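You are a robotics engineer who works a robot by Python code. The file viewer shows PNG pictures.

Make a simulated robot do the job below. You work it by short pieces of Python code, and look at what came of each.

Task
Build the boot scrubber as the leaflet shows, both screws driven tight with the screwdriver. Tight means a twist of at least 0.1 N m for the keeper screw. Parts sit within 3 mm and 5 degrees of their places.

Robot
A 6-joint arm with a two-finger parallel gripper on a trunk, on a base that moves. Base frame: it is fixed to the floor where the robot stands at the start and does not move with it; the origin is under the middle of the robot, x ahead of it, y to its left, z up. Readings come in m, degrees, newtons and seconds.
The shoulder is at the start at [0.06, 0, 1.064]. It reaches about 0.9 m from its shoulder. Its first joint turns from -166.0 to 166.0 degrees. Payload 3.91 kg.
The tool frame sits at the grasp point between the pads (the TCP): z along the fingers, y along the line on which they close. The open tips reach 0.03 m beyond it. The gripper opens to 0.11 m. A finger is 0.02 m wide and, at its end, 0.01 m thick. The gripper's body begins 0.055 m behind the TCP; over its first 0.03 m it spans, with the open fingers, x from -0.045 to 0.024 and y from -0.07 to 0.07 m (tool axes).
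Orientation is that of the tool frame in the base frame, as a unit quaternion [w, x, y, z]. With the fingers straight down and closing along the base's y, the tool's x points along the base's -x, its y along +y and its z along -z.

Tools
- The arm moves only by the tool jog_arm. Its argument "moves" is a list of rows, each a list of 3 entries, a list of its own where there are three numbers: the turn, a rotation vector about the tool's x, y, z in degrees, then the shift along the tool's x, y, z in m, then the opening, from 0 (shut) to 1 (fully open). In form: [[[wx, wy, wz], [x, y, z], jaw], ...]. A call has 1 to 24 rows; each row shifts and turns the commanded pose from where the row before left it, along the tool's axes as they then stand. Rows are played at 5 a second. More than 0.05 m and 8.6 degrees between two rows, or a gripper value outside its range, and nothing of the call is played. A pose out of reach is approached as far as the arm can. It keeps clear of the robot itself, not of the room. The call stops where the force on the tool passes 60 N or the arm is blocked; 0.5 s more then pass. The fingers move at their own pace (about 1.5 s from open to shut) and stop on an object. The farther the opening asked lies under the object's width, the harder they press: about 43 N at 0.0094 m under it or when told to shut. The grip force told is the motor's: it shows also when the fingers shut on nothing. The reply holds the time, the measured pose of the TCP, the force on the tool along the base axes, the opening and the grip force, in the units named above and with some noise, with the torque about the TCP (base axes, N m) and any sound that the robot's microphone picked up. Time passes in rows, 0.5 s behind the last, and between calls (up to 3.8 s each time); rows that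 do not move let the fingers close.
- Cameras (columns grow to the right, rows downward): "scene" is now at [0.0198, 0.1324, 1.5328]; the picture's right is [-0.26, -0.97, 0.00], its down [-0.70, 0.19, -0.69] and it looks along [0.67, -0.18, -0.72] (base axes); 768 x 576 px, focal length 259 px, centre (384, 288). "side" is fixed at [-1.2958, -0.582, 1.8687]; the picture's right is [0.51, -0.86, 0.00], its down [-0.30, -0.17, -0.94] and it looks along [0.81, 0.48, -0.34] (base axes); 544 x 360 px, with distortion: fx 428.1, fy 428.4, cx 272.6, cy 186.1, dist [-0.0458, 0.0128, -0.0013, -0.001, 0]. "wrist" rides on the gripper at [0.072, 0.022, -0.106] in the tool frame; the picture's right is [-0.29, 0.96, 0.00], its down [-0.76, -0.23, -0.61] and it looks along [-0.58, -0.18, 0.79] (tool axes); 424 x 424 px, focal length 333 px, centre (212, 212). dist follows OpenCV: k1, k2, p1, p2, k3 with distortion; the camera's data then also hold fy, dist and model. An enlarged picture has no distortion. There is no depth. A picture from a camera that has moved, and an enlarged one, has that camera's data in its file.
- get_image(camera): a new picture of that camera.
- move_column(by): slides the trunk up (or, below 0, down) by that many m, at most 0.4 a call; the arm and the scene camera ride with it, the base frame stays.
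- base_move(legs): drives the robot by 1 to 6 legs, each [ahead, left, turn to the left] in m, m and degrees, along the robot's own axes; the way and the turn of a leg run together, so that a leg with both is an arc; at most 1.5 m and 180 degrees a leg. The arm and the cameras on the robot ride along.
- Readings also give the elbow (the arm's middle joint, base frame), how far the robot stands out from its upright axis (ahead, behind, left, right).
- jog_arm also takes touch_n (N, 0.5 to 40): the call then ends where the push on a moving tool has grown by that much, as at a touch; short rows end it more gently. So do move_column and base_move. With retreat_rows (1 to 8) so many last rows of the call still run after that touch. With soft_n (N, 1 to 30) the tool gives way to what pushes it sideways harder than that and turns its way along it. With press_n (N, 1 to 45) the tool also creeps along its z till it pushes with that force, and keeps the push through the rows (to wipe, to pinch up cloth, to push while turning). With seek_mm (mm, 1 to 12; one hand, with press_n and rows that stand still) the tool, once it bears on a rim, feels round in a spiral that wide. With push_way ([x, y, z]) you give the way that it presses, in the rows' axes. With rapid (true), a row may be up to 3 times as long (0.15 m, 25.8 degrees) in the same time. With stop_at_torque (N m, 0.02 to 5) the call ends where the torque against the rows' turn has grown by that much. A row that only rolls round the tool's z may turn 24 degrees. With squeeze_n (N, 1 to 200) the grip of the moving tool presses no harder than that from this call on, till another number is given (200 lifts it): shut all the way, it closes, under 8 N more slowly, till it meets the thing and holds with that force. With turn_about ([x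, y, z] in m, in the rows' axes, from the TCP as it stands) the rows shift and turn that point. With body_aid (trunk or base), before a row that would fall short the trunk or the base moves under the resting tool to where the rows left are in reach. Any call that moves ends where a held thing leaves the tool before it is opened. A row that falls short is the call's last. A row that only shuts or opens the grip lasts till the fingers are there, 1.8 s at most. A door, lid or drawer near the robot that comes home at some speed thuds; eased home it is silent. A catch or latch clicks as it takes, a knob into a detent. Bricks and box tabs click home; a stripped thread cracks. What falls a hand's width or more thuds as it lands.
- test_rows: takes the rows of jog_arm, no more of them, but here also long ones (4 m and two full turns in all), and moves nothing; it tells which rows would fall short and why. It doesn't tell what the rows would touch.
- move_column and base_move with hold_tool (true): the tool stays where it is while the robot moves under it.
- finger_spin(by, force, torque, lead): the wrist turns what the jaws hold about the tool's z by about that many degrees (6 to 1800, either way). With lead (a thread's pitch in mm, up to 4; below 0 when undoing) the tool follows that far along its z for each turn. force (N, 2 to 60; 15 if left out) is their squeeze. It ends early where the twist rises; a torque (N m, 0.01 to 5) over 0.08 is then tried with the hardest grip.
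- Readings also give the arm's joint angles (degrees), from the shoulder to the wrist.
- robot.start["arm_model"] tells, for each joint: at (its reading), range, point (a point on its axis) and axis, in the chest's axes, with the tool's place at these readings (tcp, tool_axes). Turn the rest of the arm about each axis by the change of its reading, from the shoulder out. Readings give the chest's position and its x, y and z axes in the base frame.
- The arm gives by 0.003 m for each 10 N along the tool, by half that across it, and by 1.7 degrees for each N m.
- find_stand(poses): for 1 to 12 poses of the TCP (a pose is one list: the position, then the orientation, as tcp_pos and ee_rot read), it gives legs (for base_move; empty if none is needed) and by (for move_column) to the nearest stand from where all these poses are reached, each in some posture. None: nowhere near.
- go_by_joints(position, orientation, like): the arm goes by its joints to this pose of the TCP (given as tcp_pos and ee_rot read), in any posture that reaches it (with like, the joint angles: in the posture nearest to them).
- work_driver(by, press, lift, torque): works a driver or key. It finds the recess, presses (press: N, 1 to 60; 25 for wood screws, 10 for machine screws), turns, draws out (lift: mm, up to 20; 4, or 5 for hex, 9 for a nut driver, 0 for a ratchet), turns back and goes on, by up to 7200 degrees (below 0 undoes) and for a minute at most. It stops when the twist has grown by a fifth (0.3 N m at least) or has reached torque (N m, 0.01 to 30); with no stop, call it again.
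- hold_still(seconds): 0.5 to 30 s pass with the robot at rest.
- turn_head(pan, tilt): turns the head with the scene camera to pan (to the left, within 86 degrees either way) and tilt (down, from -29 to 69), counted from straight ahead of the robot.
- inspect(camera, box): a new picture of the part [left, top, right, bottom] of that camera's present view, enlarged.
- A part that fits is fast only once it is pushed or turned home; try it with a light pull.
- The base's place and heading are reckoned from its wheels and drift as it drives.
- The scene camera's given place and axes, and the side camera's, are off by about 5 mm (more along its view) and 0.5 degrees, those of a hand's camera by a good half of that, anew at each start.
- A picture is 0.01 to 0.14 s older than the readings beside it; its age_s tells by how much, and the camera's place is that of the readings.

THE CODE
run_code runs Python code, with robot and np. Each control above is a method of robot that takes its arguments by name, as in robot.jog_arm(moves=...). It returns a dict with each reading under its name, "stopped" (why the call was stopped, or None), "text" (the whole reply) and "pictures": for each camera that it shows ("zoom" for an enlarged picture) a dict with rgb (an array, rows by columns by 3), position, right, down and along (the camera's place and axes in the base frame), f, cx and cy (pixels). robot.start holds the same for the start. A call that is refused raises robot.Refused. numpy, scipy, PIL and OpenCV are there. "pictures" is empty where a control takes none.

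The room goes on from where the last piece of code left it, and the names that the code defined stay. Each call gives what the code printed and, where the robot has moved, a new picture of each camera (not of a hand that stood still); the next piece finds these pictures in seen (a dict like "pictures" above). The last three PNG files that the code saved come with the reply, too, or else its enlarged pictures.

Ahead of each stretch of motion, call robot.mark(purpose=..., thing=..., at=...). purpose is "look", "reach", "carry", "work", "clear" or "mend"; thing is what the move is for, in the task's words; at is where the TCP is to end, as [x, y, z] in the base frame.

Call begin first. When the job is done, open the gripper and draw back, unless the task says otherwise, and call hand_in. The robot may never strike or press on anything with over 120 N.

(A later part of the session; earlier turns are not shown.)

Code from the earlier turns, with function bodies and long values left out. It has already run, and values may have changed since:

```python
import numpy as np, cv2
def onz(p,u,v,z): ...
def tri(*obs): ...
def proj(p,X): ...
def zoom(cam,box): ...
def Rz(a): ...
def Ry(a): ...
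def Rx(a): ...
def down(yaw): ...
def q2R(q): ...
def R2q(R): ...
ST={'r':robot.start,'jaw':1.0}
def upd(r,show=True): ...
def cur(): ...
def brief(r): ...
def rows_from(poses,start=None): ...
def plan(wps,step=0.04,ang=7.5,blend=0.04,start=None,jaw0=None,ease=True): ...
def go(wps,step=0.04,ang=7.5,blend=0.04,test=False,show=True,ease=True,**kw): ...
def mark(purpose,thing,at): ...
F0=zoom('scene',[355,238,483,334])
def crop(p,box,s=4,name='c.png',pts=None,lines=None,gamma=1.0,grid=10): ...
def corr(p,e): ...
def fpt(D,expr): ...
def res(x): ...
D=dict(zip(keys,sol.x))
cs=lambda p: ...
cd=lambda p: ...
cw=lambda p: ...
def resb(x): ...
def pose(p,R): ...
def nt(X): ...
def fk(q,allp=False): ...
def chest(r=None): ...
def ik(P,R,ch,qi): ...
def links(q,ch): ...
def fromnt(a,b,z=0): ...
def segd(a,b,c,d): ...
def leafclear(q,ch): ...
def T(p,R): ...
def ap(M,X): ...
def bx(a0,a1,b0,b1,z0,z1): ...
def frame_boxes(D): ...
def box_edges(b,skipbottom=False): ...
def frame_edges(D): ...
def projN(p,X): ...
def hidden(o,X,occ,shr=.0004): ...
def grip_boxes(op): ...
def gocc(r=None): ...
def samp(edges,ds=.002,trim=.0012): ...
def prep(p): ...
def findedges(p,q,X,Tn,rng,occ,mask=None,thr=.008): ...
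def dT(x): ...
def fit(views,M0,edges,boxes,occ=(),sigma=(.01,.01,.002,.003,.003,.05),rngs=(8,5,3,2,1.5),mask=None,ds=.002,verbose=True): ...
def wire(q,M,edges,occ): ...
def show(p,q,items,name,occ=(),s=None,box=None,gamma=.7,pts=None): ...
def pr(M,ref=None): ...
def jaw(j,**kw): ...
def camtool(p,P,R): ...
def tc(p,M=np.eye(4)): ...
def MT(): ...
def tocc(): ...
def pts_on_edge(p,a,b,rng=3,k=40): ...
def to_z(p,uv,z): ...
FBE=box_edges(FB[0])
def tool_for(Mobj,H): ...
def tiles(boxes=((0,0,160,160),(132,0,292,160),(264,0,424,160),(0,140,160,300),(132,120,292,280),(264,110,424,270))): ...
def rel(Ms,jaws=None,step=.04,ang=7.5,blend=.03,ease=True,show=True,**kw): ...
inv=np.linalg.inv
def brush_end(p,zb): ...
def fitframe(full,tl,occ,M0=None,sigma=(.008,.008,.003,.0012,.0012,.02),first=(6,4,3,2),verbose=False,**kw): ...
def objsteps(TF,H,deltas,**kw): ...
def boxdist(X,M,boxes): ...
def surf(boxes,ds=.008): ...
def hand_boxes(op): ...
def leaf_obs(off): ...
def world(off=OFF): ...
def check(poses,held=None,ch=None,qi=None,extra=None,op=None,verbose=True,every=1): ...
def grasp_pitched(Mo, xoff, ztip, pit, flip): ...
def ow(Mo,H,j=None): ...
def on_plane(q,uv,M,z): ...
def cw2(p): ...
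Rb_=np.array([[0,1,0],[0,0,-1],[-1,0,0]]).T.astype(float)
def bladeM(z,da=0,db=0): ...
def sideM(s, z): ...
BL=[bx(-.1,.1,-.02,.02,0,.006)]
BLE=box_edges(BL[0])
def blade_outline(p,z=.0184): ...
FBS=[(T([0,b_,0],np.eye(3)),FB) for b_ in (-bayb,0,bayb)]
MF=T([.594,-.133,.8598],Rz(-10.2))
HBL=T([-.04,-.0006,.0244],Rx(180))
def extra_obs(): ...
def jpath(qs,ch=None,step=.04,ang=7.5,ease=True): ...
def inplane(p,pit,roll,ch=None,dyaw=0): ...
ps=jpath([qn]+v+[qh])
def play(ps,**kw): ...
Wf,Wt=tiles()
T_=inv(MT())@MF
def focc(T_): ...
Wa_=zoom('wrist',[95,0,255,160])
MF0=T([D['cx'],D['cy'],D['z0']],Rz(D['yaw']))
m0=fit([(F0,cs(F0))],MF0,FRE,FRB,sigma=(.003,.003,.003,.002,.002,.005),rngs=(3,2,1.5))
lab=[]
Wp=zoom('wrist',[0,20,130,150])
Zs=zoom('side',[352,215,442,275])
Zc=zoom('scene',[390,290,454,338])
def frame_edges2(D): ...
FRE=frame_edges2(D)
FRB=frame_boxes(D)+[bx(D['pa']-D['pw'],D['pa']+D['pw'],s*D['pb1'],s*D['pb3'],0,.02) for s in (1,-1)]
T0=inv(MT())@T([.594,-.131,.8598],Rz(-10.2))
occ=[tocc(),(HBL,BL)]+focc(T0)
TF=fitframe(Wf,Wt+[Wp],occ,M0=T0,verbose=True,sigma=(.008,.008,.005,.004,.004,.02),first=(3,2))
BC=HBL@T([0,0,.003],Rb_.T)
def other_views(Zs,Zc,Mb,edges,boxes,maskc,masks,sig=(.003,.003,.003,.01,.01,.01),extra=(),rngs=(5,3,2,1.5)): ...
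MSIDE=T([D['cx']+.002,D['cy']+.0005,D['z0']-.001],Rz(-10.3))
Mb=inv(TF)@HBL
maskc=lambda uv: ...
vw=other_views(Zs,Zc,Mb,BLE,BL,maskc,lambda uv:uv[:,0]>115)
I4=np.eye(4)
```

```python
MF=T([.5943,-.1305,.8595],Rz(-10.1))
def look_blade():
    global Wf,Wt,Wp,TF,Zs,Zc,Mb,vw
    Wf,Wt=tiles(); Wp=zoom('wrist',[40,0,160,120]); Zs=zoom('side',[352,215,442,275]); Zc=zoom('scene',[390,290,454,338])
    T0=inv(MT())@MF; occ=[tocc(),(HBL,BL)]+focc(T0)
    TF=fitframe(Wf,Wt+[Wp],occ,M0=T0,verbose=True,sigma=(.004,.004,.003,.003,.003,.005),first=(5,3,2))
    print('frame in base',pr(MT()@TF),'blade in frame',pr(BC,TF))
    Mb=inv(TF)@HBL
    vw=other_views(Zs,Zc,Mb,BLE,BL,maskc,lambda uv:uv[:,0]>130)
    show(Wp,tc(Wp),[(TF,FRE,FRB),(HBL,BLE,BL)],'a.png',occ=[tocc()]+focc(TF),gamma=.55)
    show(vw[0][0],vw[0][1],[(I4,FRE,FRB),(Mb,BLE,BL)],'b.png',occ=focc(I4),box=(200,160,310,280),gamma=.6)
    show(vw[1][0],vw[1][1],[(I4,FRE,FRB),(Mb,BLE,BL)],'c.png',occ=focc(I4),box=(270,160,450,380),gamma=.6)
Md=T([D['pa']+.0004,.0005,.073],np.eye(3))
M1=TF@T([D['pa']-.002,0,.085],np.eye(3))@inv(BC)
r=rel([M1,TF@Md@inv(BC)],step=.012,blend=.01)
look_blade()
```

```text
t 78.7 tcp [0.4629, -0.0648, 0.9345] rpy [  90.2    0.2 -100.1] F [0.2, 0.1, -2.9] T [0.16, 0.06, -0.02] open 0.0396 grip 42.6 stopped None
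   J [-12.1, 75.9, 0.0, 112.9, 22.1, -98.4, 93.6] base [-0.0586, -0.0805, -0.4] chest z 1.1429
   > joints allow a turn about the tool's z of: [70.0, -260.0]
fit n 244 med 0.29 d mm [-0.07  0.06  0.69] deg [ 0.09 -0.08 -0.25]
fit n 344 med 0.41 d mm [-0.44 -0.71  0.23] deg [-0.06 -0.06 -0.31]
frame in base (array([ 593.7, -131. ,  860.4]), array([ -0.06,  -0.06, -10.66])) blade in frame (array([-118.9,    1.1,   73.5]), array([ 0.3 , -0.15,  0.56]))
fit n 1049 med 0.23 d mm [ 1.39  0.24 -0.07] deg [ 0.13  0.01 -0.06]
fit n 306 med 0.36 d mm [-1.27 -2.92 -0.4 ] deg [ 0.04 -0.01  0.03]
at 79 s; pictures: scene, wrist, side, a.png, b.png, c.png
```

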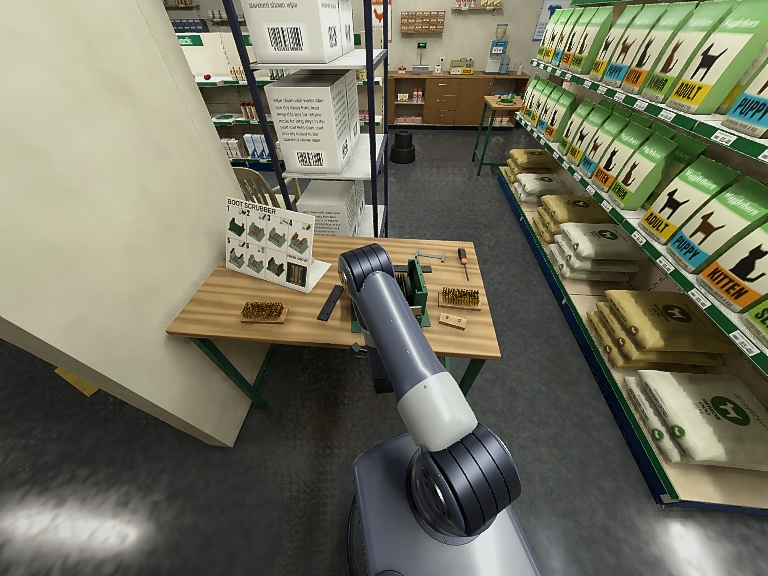

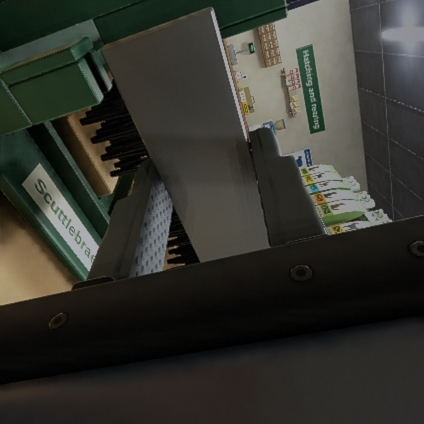

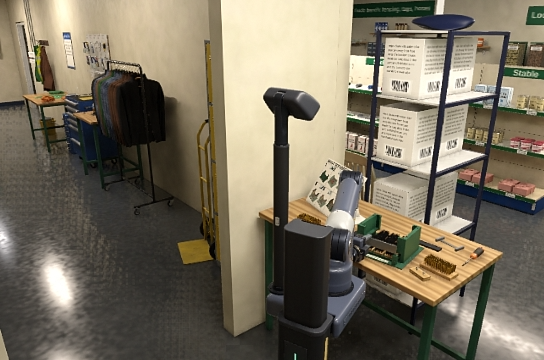

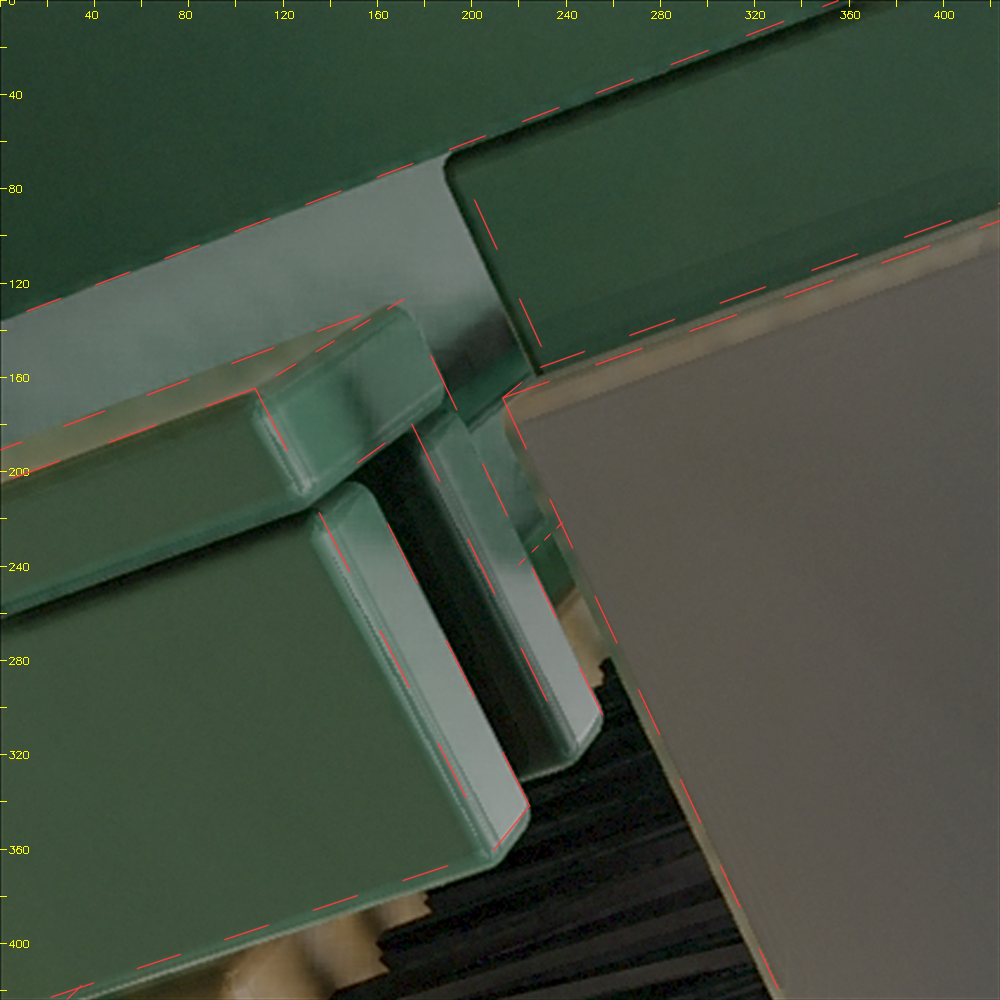

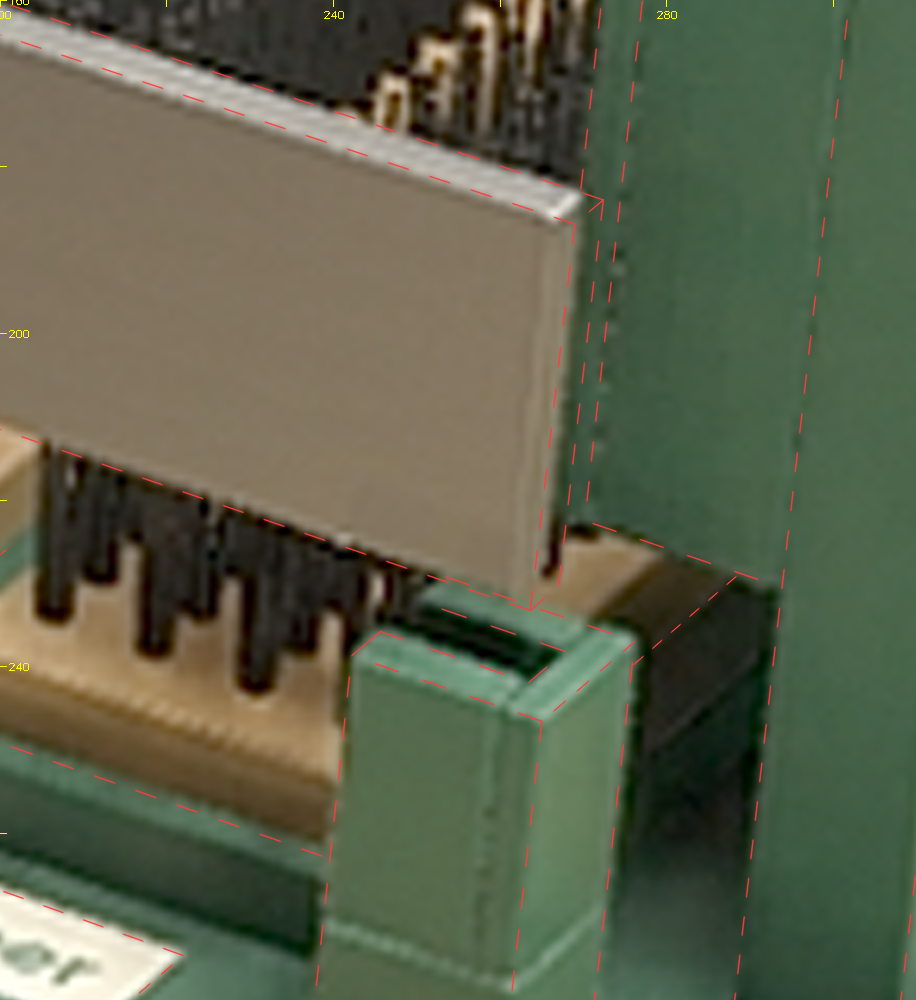

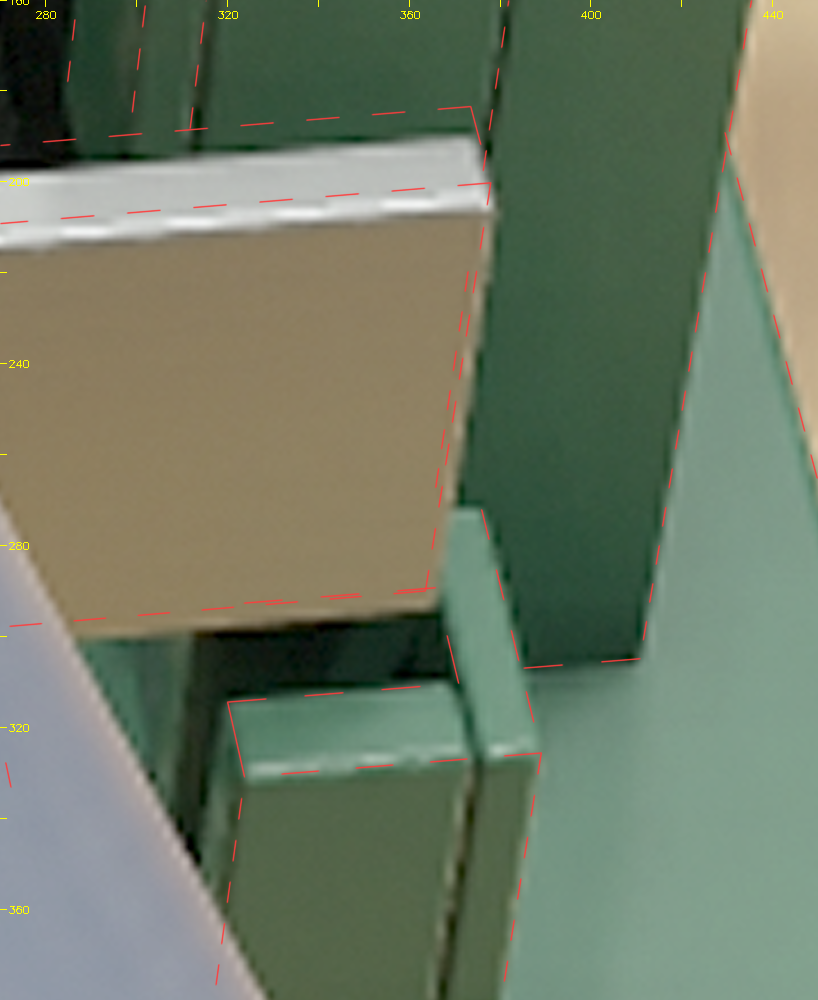

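```python
qs,qc=vw[0][1],vw[1][1]
for nm,a_,b_ in [('postFR',(264.8,246.2),(389,325.5)),('postBR',(276.3,236.5),(376.3,272)),('postFL',(242.3,238.6),(323.9,331.2)),('blTF',(265.4,186.2),(378.5,206.2)),('blTB',(269.6,183.4),(374.1,189.7)),('blBF',(261.4,232),(367,293.3))]:
    X,e_=tri((qs,)+a_,(qc,)+b_); print(nm,(X*1000).round(1),e_)
print({k:round(D[k]*1000,1) for k in ('pa','ps','pw','pb1','pb2','pb3','ph')})
Mb2=fit(vw,Mb@T([0,0,.002],np.eye(3)),BLE,BL,occ=[(I4,FRB),(inv(TF),grip_boxes(.04))],mask=lambda uv:uv[:,0]>np.where(uv[:,1]>0,130,0),sigma=(.002,.002,.003,.004,.004,.004),rngs=(3,2,1.5)) if False else None
# wrist fit with the heading held
T0=inv(MT())@MF
TF2=fitframe(Wf,Wt+[Wp],[tocc(),(HBL,BL)]+focc(T0),M0=T0,verbose=True,sigma=(.004,.004,.003,.001,.001,.0005),first=(5,3,2))
for T_ in (TF,TF2): print(pr(BC,T_),ap(inv(T_)@BC,[[0,.1,-.02],[0,-.1,-.02]])*1000)
```

```text
postFR [-130.3 -104.8   47.9] [0.0, 0.0]
postBR [-111.  -105.    48.1] [0.0001, 0.0001]
postFL [-130.1  -86.3   47.6] [0.0001, 0.0001]
blTF [-125.   -98.1   95. ] [0.0003, 0.0003]
blTB [-118.6  -98.3   94.7] [0.0, 0.0]
blBF [-124.5  -98.8   55.7] [0.0003, 0.0003]
{'pa': np.float64(-120.4), 'ps': np.float64(3.8), 'pw': np.float64(9.6), 'pb1': np.float64(86.2), 'pb2': np.float64(100.8), 'pb3': np.float64(104.9), 'ph': np.float64(47.6)}
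fit n 244 med 0.48 d mm [0.03 0.45 0.67] deg [ 0.04 -0.02 -0.01]
fit n 293 med 0.42 d mm [-0.15 -0.23 -0.03] deg [0.11 0.01 0.01]
(array([-118.9,    1.1,   73.5]), array([ 0.3 , -0.15,  0.56])) [[-119.8306  101.1523   54.0481]
 [-117.8658  -98.8352   52.9842]]
(array([-119.4,    1.6,   73.7]), array([ 0.13, -0.21,  0.01])) [[-119.2987  101.6068   53.8864]
 [-119.2762  -98.3926   53.4202]]
at 79 s; pictures: none, as the robot has not moved
```

```python
TF=TF2
Mc=inv(TF)@BC
M1=T(Mc[:3,3]+[0.0001,-.0015,-.0045],Rz(.25)@Mc[:3,:3])
r=rel([TF@M1@inv(BC)],step=.002,touch_n=4)
Wf,Wt=tiles(); Wp=zoom('wrist',[50,0,150,100]); Zs=zoom('side',[352,215,442,275]); Zc=zoom('scene',[390,290,454,338])
T0=inv(MT())@MF
TF=fitframe(Wf,Wt+[Wp],[tocc(),(HBL,BL)]+focc(T0),M0=T0,verbose=True,sigma=(.004,.004,.003,.001,.001,.0005),first=(5,3,2))
print(pr(BC,TF),ap(inv(TF)@BC,[[0,.1,-.02],[0,-.1,-.02]])*1000)
Mb=inv(TF)@HBL
show(Wp,tc(Wp),[(TF,FRE,FRB),(HBL,BLE,BL)],'a.png',occ=[tocc()]+focc(TF),gamma=.55)
crop(Zs,(220,170,300,260),11,'b.png',gamma=.6);crop(Zc,(290,180,430,350),6,'c.png',gamma=.6);
```

```text
t 79.9 tcp [0.4614, -0.0675, 0.9306] rpy [  90.2    0.2 -100.1] F [0.2, -0.6, -3.3] T [0.19, 0.03, 0.03] open 0.0396 grip 43.1 stopped None
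   J [-11.9, 76.6, 0.0, 112.6, 21.9, -98.8, 93.7] base [-0.0586, -0.0805, -0.4] chest z 1.1429
   > joints allow a turn about the tool's z of: [70.0, -260.0]
fit n 235 med 0.48 d mm [-0.29 -1.18  0.33] deg [ 0.04 -0.01 -0.01]
fit n 251 med 0.45 d mm [-0.28 -0.23  0.14] deg [-0.04  0.04 -0.02]
(array([-120. ,    0. ,   69.9]), array([ 0.28, -0.25,  0.03])) [[-119.9361  100.1275   50.3558]
 [-119.8231  -99.87     49.3647]]
at 80 s; pictures: scene, wrist, side, a.png, b.png, c.png
```

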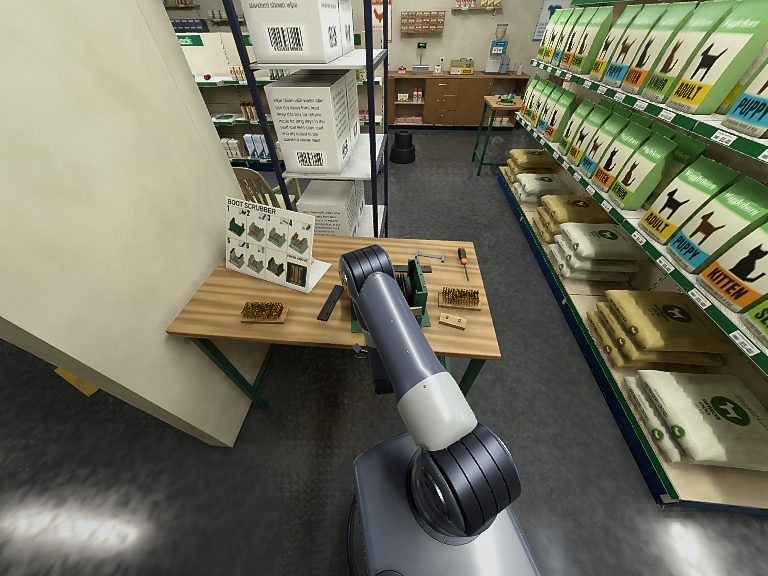

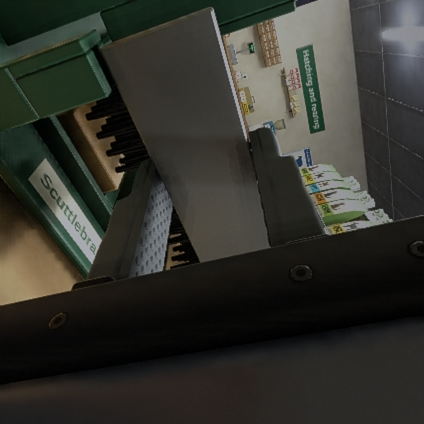

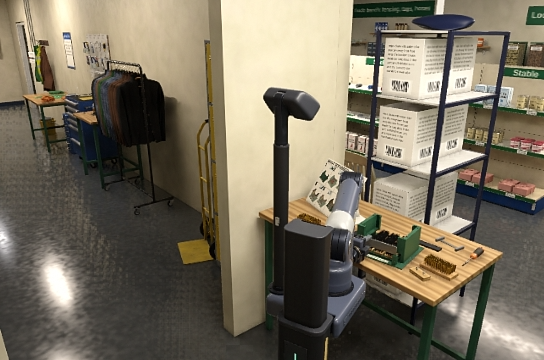

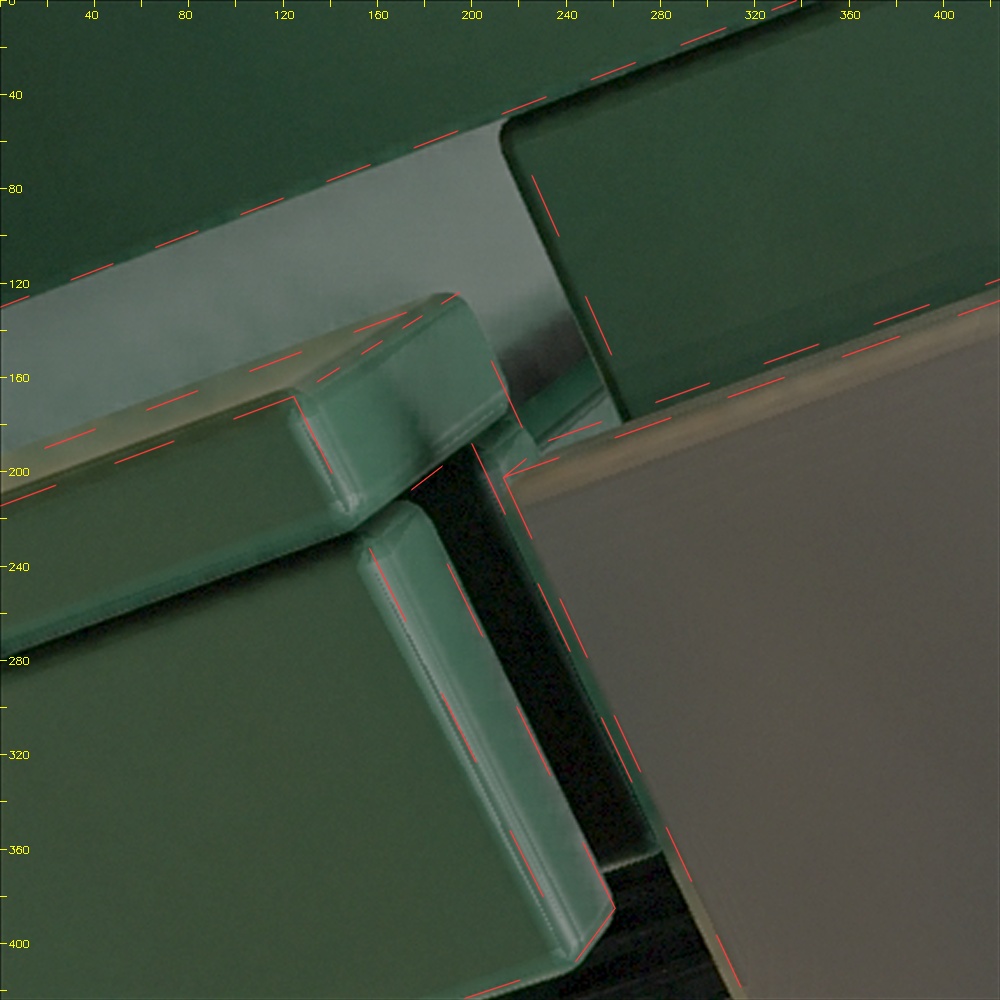

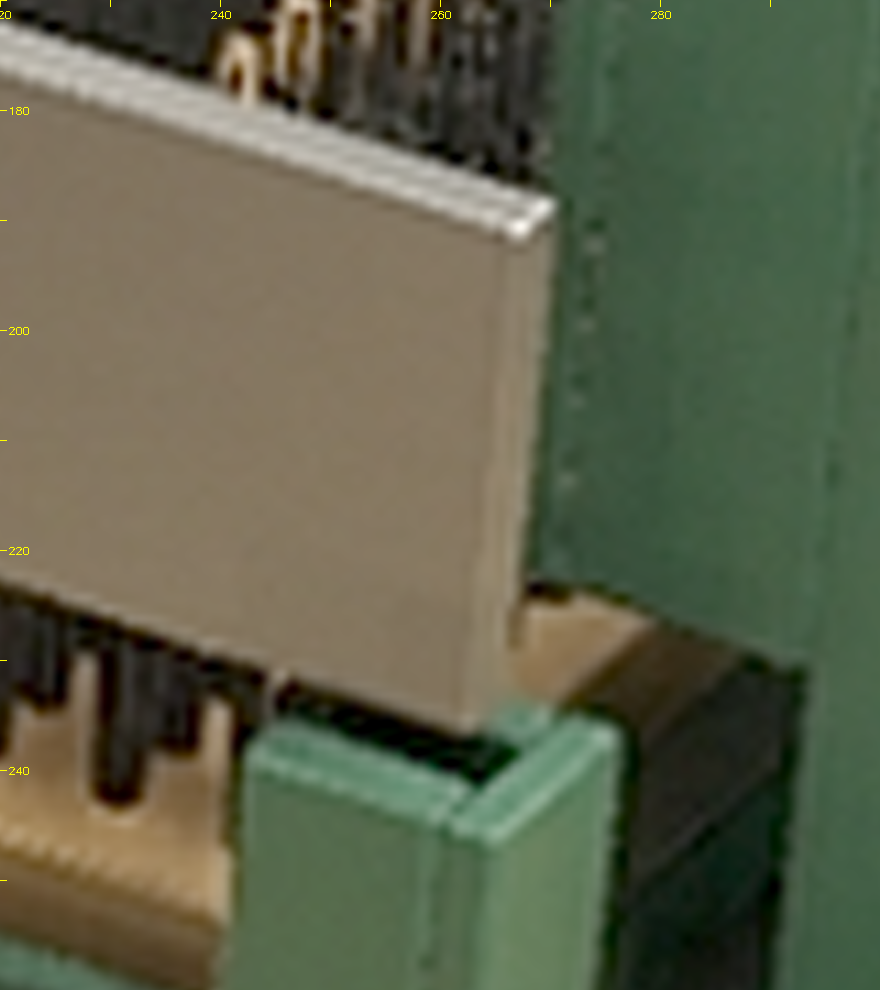

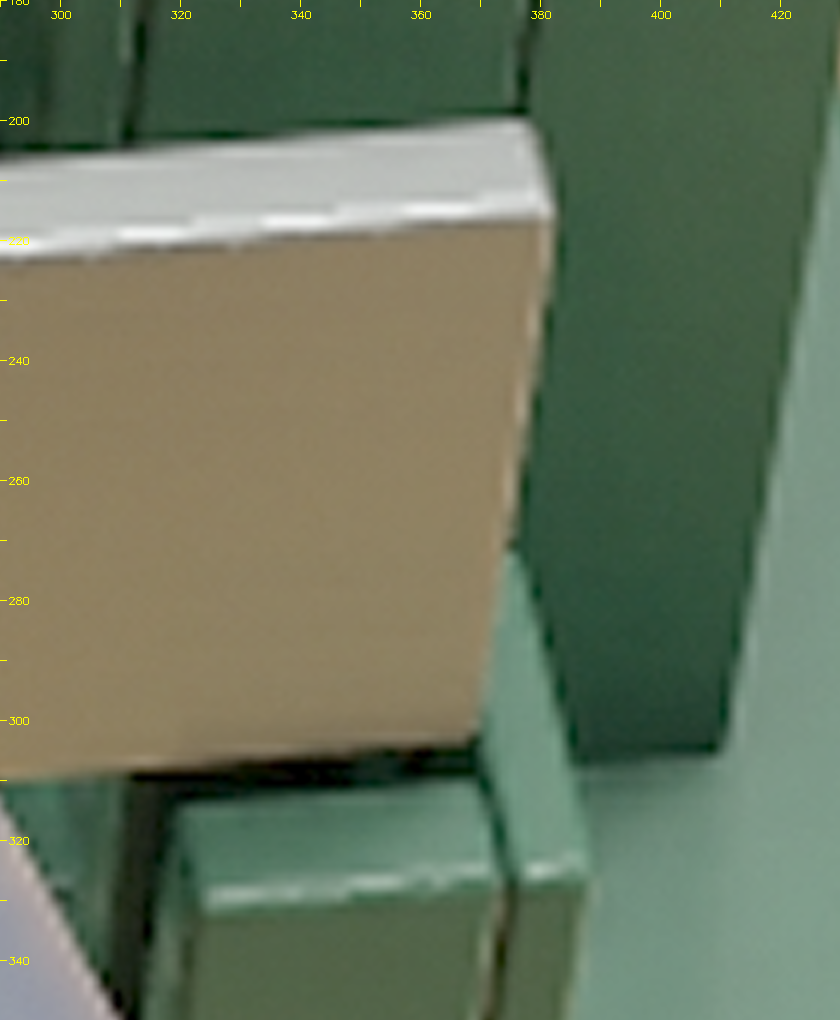

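```python
for nm,a_,b_ in [('blTF',(266.8,191.8),(382.5,215.8)),('blTB',(270.5,188.6),(378.3,199.5)),('blBF',(262.5,236.6),(369.7,303.7))]:
    X,e_=tri((qs,)+a_,(qc,)+b_); print(nm,(X*1000).round(1),e_)
r=objsteps(TF,BC,[[0.0001,0.0001,-z] for z in (.0015,.003,.0045,.006,.009,.012,.015,.017,.018)],touch_n=4)
Wp=zoom('wrist',[50,0,150,100]); Zs=zoom('side',[352,215,442,275]); Zc=zoom('scene',[390,290,454,338])
crop(Wp,(0,0,424,424),2.3,'a.png',gamma=.55,grid=20);crop(Zs,(0,100,330,358),3.4,'b.png',gamma=.6,grid=20);crop(Zc,(290,200,430,370),6,'c.png',gamma=.6);
```

```text
blTF [-125.   -99.7   90.7] [0.0002, 0.0002]
blTB [-119.2  -99.7   91. ] [0.0, 0.0]
blBF [-125.2 -100.    52.2] [0.0001, 0.0001]
t 81.2 tcp [0.4621, -0.0663, 0.9274] rpy [  90.3    0.4 -100.1] F [0.7, 0.6, -1.0] T [0.25, -0.04, -0.03] open 0.0396 grip 42.1 stopped stopped in row 4: the force on the tool changed by as much as was asked; the commanded pose now lies on the row's line, as far along as the tool got
   J [-12.0, 77.1, 0.0, 112.1, 22.1, -99.0, 94.0] base [-0.0586, -0.0805, -0.4] chest z 1.1429
   > joints allow a turn about the tool's z of: [70.0, -260.0]
   > stopped in row 4: the force on the tool changed by as much as was asked; the commanded pose now lies on the row's line, as far along as the tool got
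at 81 s; pictures: scene, wrist, side, a.png, b.png, c.png
```

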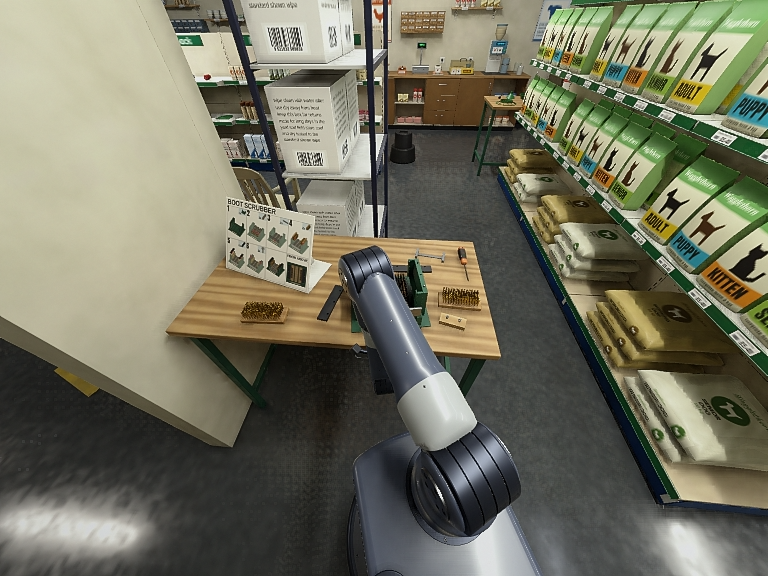

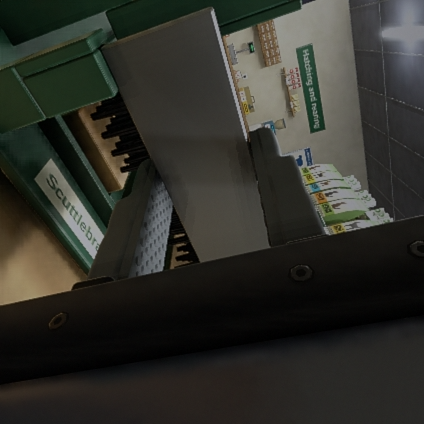

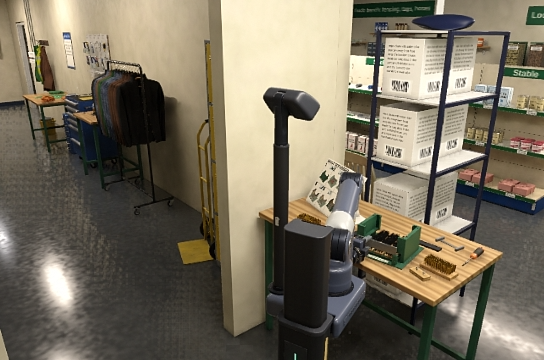

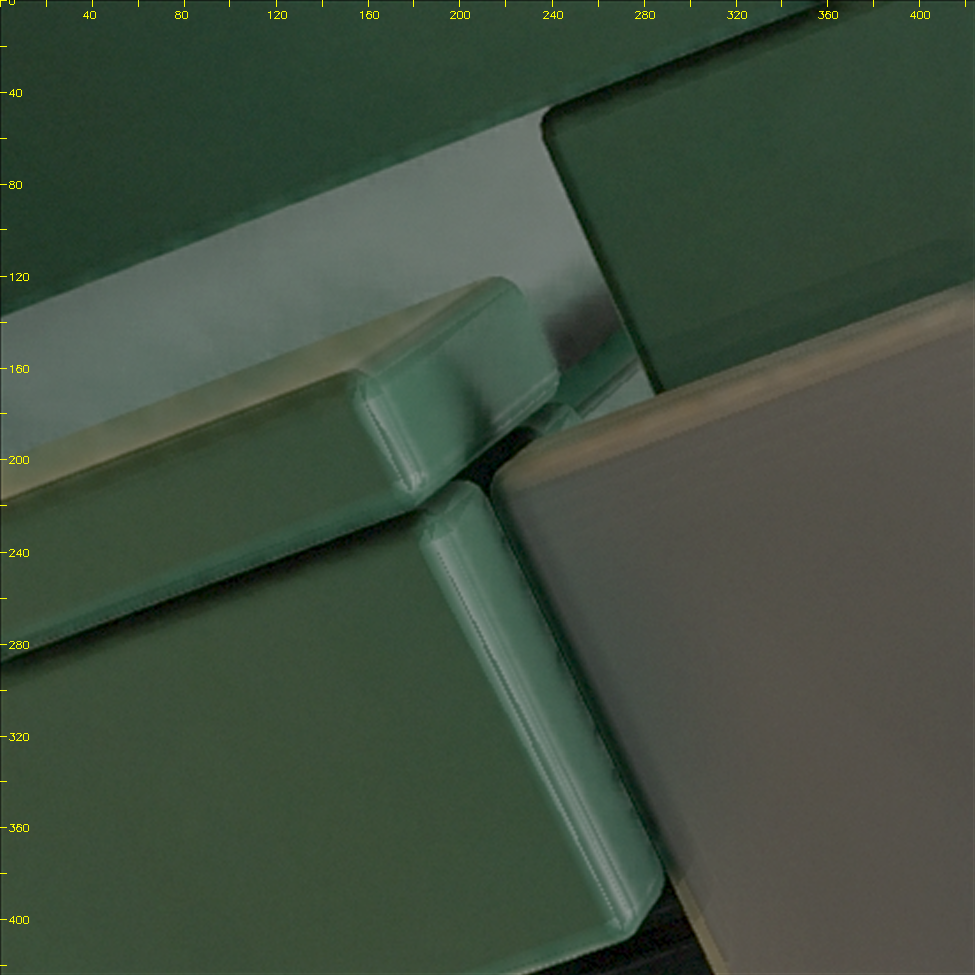

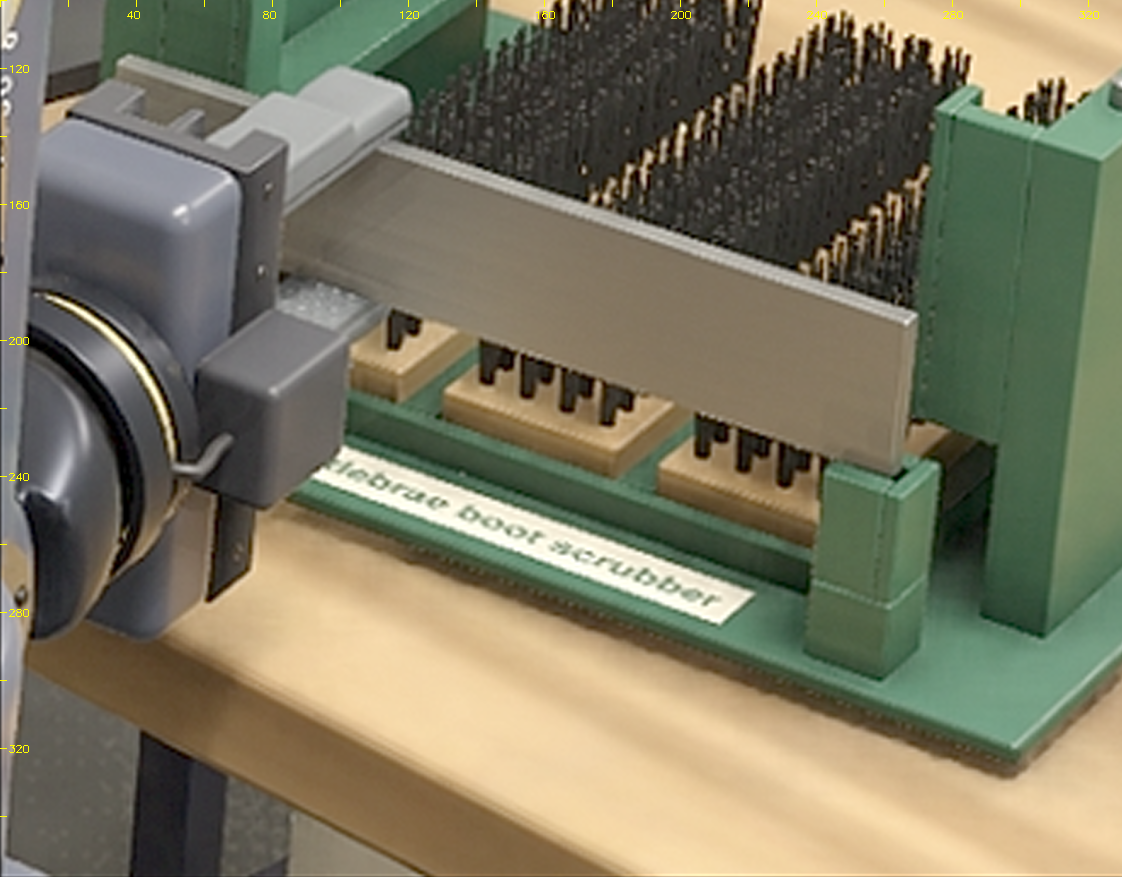

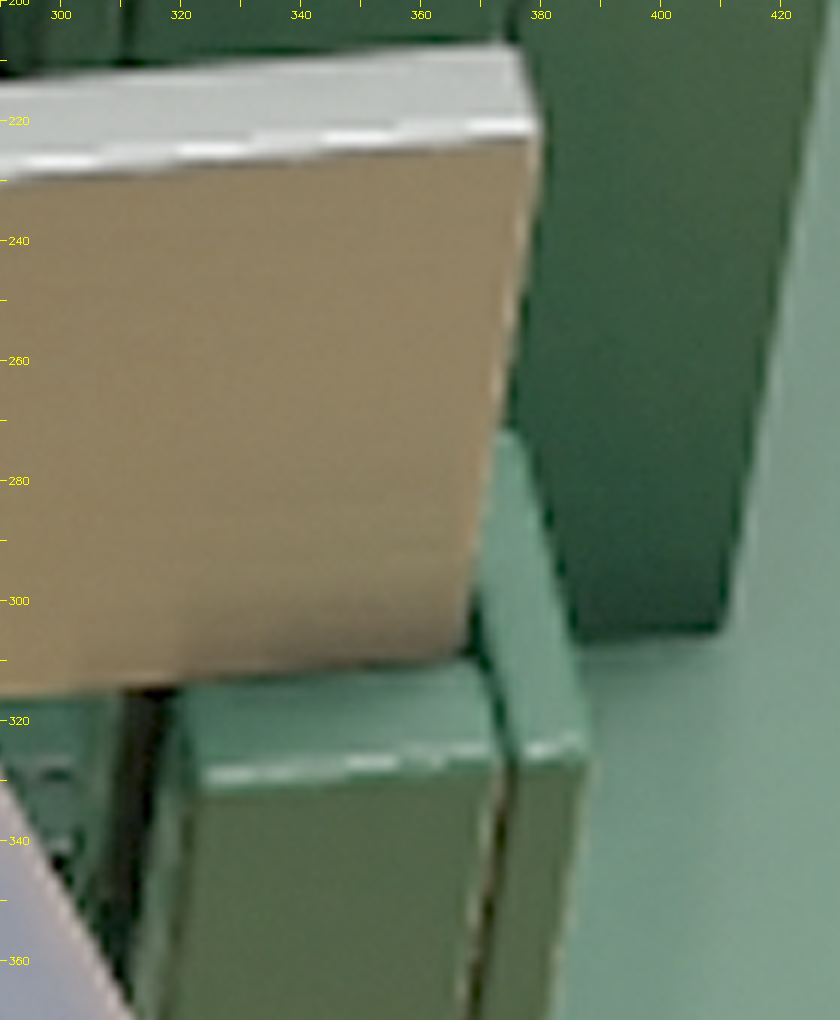

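```python
TF=inv(MT())@MF
r=objsteps(TF,BC,[[.0006,-.0001,.0004],[.0012,-.0002,.0004]]+[[0.0012,-.0002,-z] for z in (.001,.0025,.004,.007,.010,.013,.015)],touch_n=5)
Wp=zoom('wrist',[50,0,150,100]); Zs=zoom('side',[352,215,442,275]); Zc=zoom('scene',[390,290,454,338])
crop(Wp,(0,0,424,424),2,'a.png',gamma=.55,grid=20);crop(Zs,(0,100,330,358),3.4,'b.png',gamma=.6,grid=20);crop(Zc,(290,200,430,370),5,'c.png',gamma=.6);
```

```text
t 83.5 tcp [0.4635, -0.067, 0.9126] rpy [  90.2    0.2 -100.1] F [1.1, 0.8, -4.1] T [0.14, 0.05, -0.07] open 0.0396 grip 42.9 stopped None
   J [-11.8, 79.7, 0.0, 110.1, 21.9, -99.4, 94.0] base [-0.0586, -0.0805, -0.4] chest z 1.1429
   > joints allow a turn about the tool's z of: [70.0, -260.0]
at 84 s; pictures: scene, wrist, side, a.png, b.png, c.png
```

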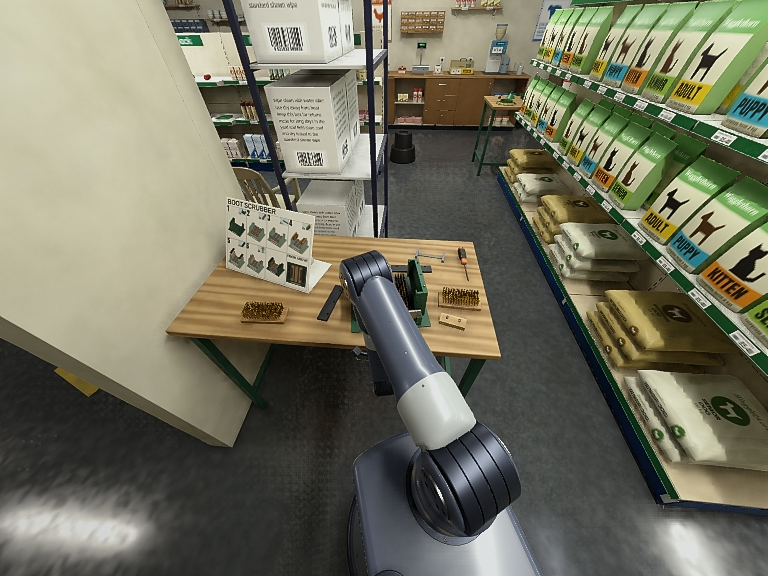

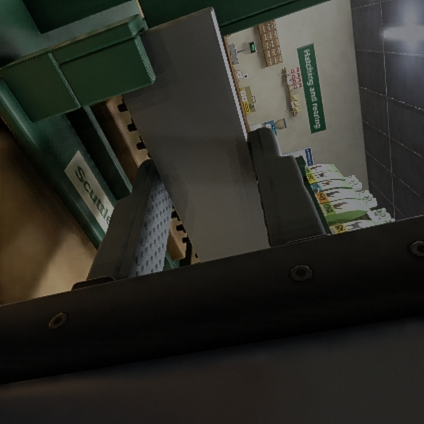

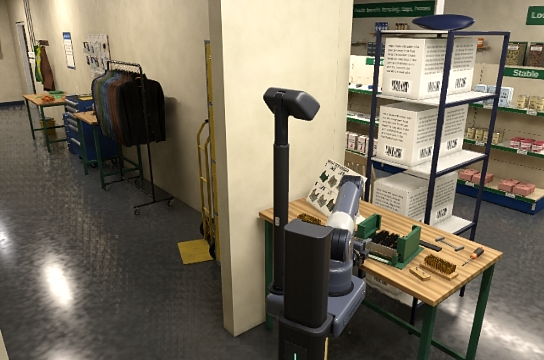

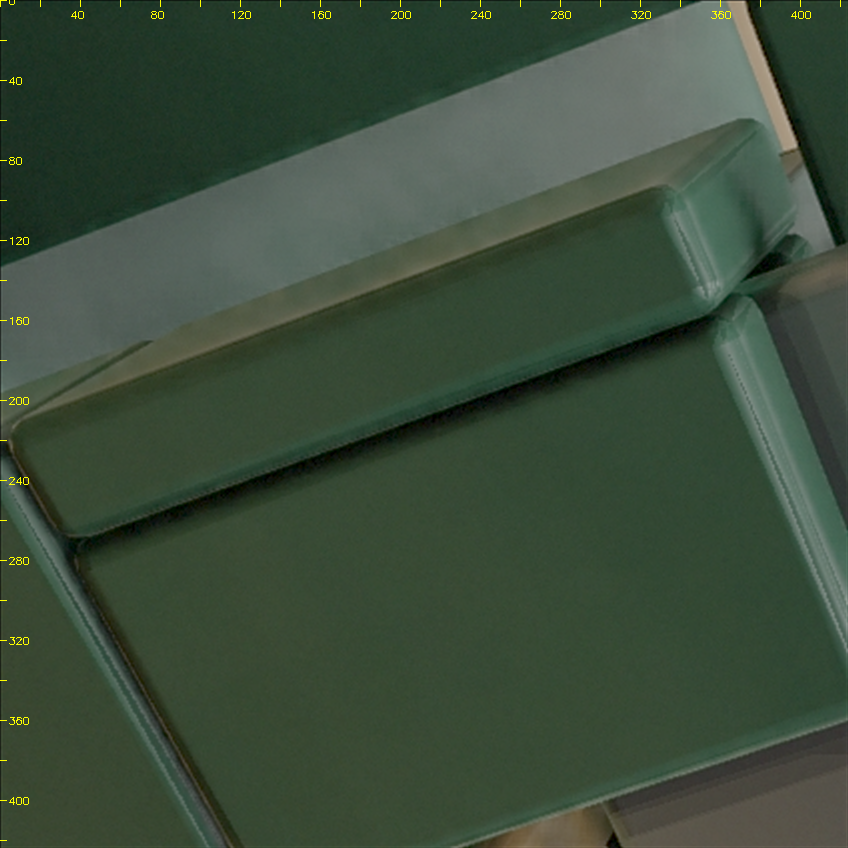

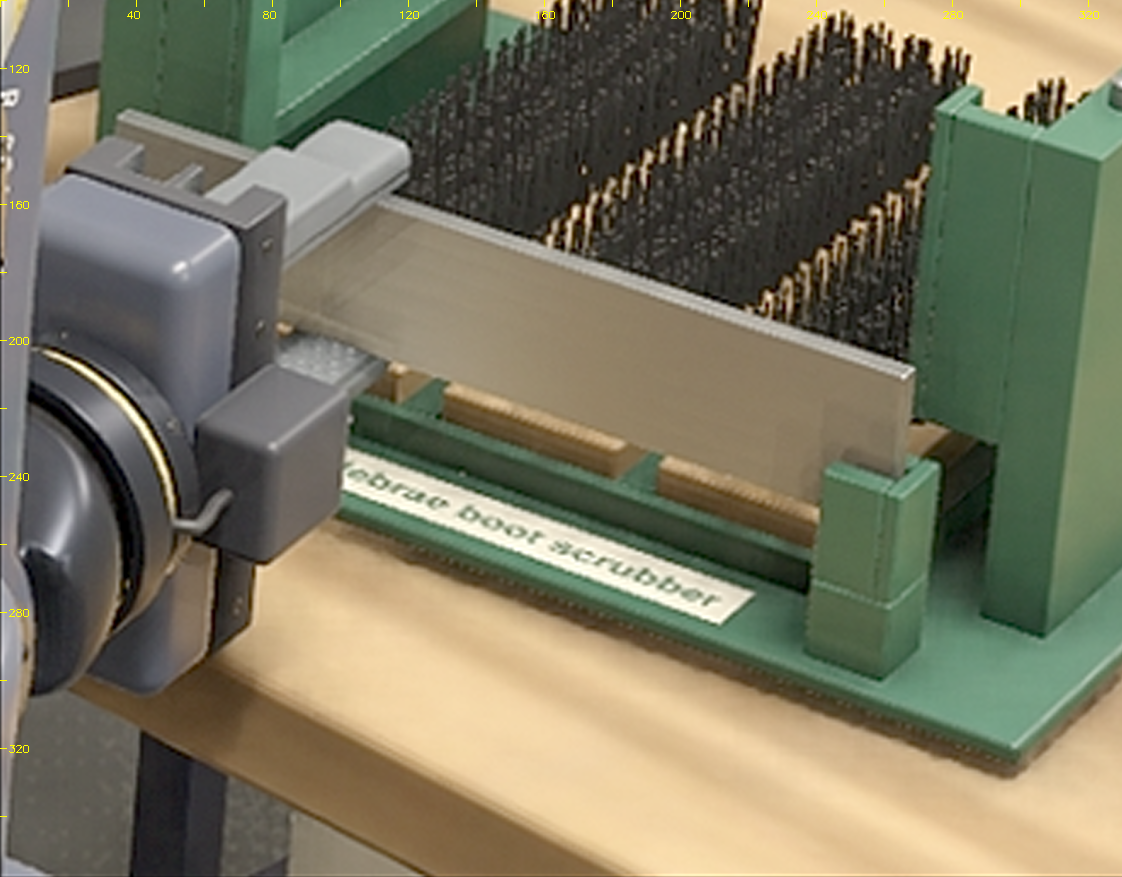

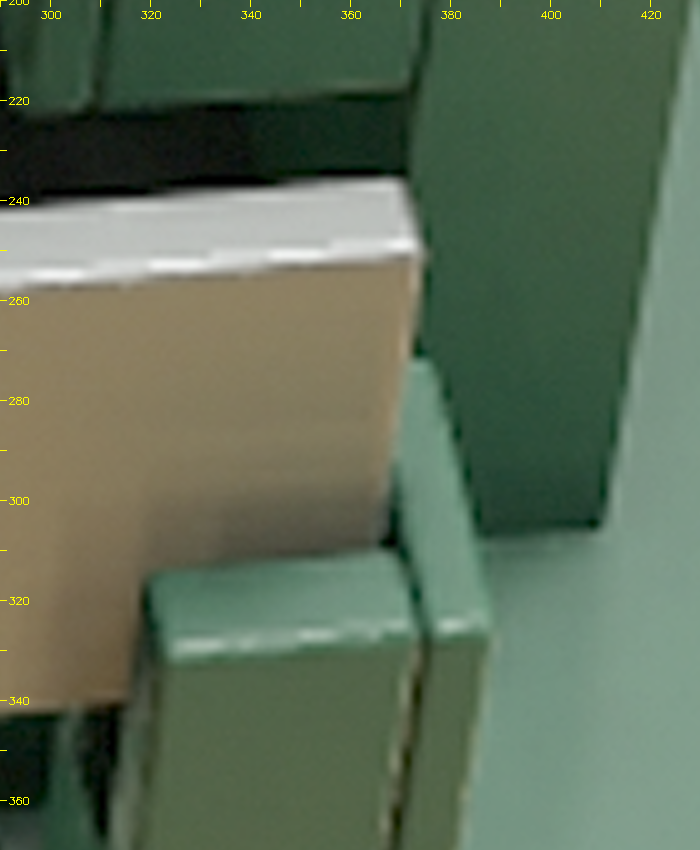

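```python
TF=inv(MT())@MF
r=objsteps(TF,BC,[[0,0,-z] for z in (.002,.004)],touch_n=5)
P,R=cur(); mark('clear','blade',P-R[:,2]*.06)
r=upd(robot.jog_arm(moves=[[[0,0,0],[0,0,0],j] for j in (.42,.50,.565)])); ST['jaw']=.565
Wp=zoom('wrist',[40,0,240,200]); Zs=zoom('side',[352,215,442,275]); Zc=zoom('scene',[390,290,454,338])
crop(Wp,(0,0,424,424),2,'a.png',gamma=.55,grid=20);crop(Zs,(0,100,330,358),3.4,'b.png',gamma=.6,grid=20);crop(Zc,(290,200,430,370),5,'c.png',gamma=.6);
```

```text
t 84.4 tcp [0.4635, -0.0664, 0.9064] rpy [  90.2    0.4 -100.2] F [-0.4, -1.1, -2.4] T [0.19, -0.01, -0.04] open 0.0396 grip 43.5 stopped None
   J [-12.0, 80.5, 0.0, 109.5, 22.1, -99.6, 94.1] base [-0.0586, -0.0805, -0.4] chest z 1.1429
   > joints allow a turn about the tool's z of: [70.0, -260.0]
t 85.8 tcp [0.463, -0.0669, 0.9065] rpy [ 90.4   0.1 -99.7] F [-0.8, -0.6, -0.1] T [-0.01, -0.01, -0.03] open 0.0622 grip 0.0 stopped None
   J [-11.5, 80.6, 0.0, 109.6, 21.2, -100.0, 94.0] base [-0.0586, -0.0805, -0.4] chest z 1.1429
   > mean force: [0.39, 0.2, -1.71]
   > joints allow a turn about the tool's z of: [70.0, -260.0]
at 86 s; pictures: scene, wrist, side, a.png, b.png, c.png
```

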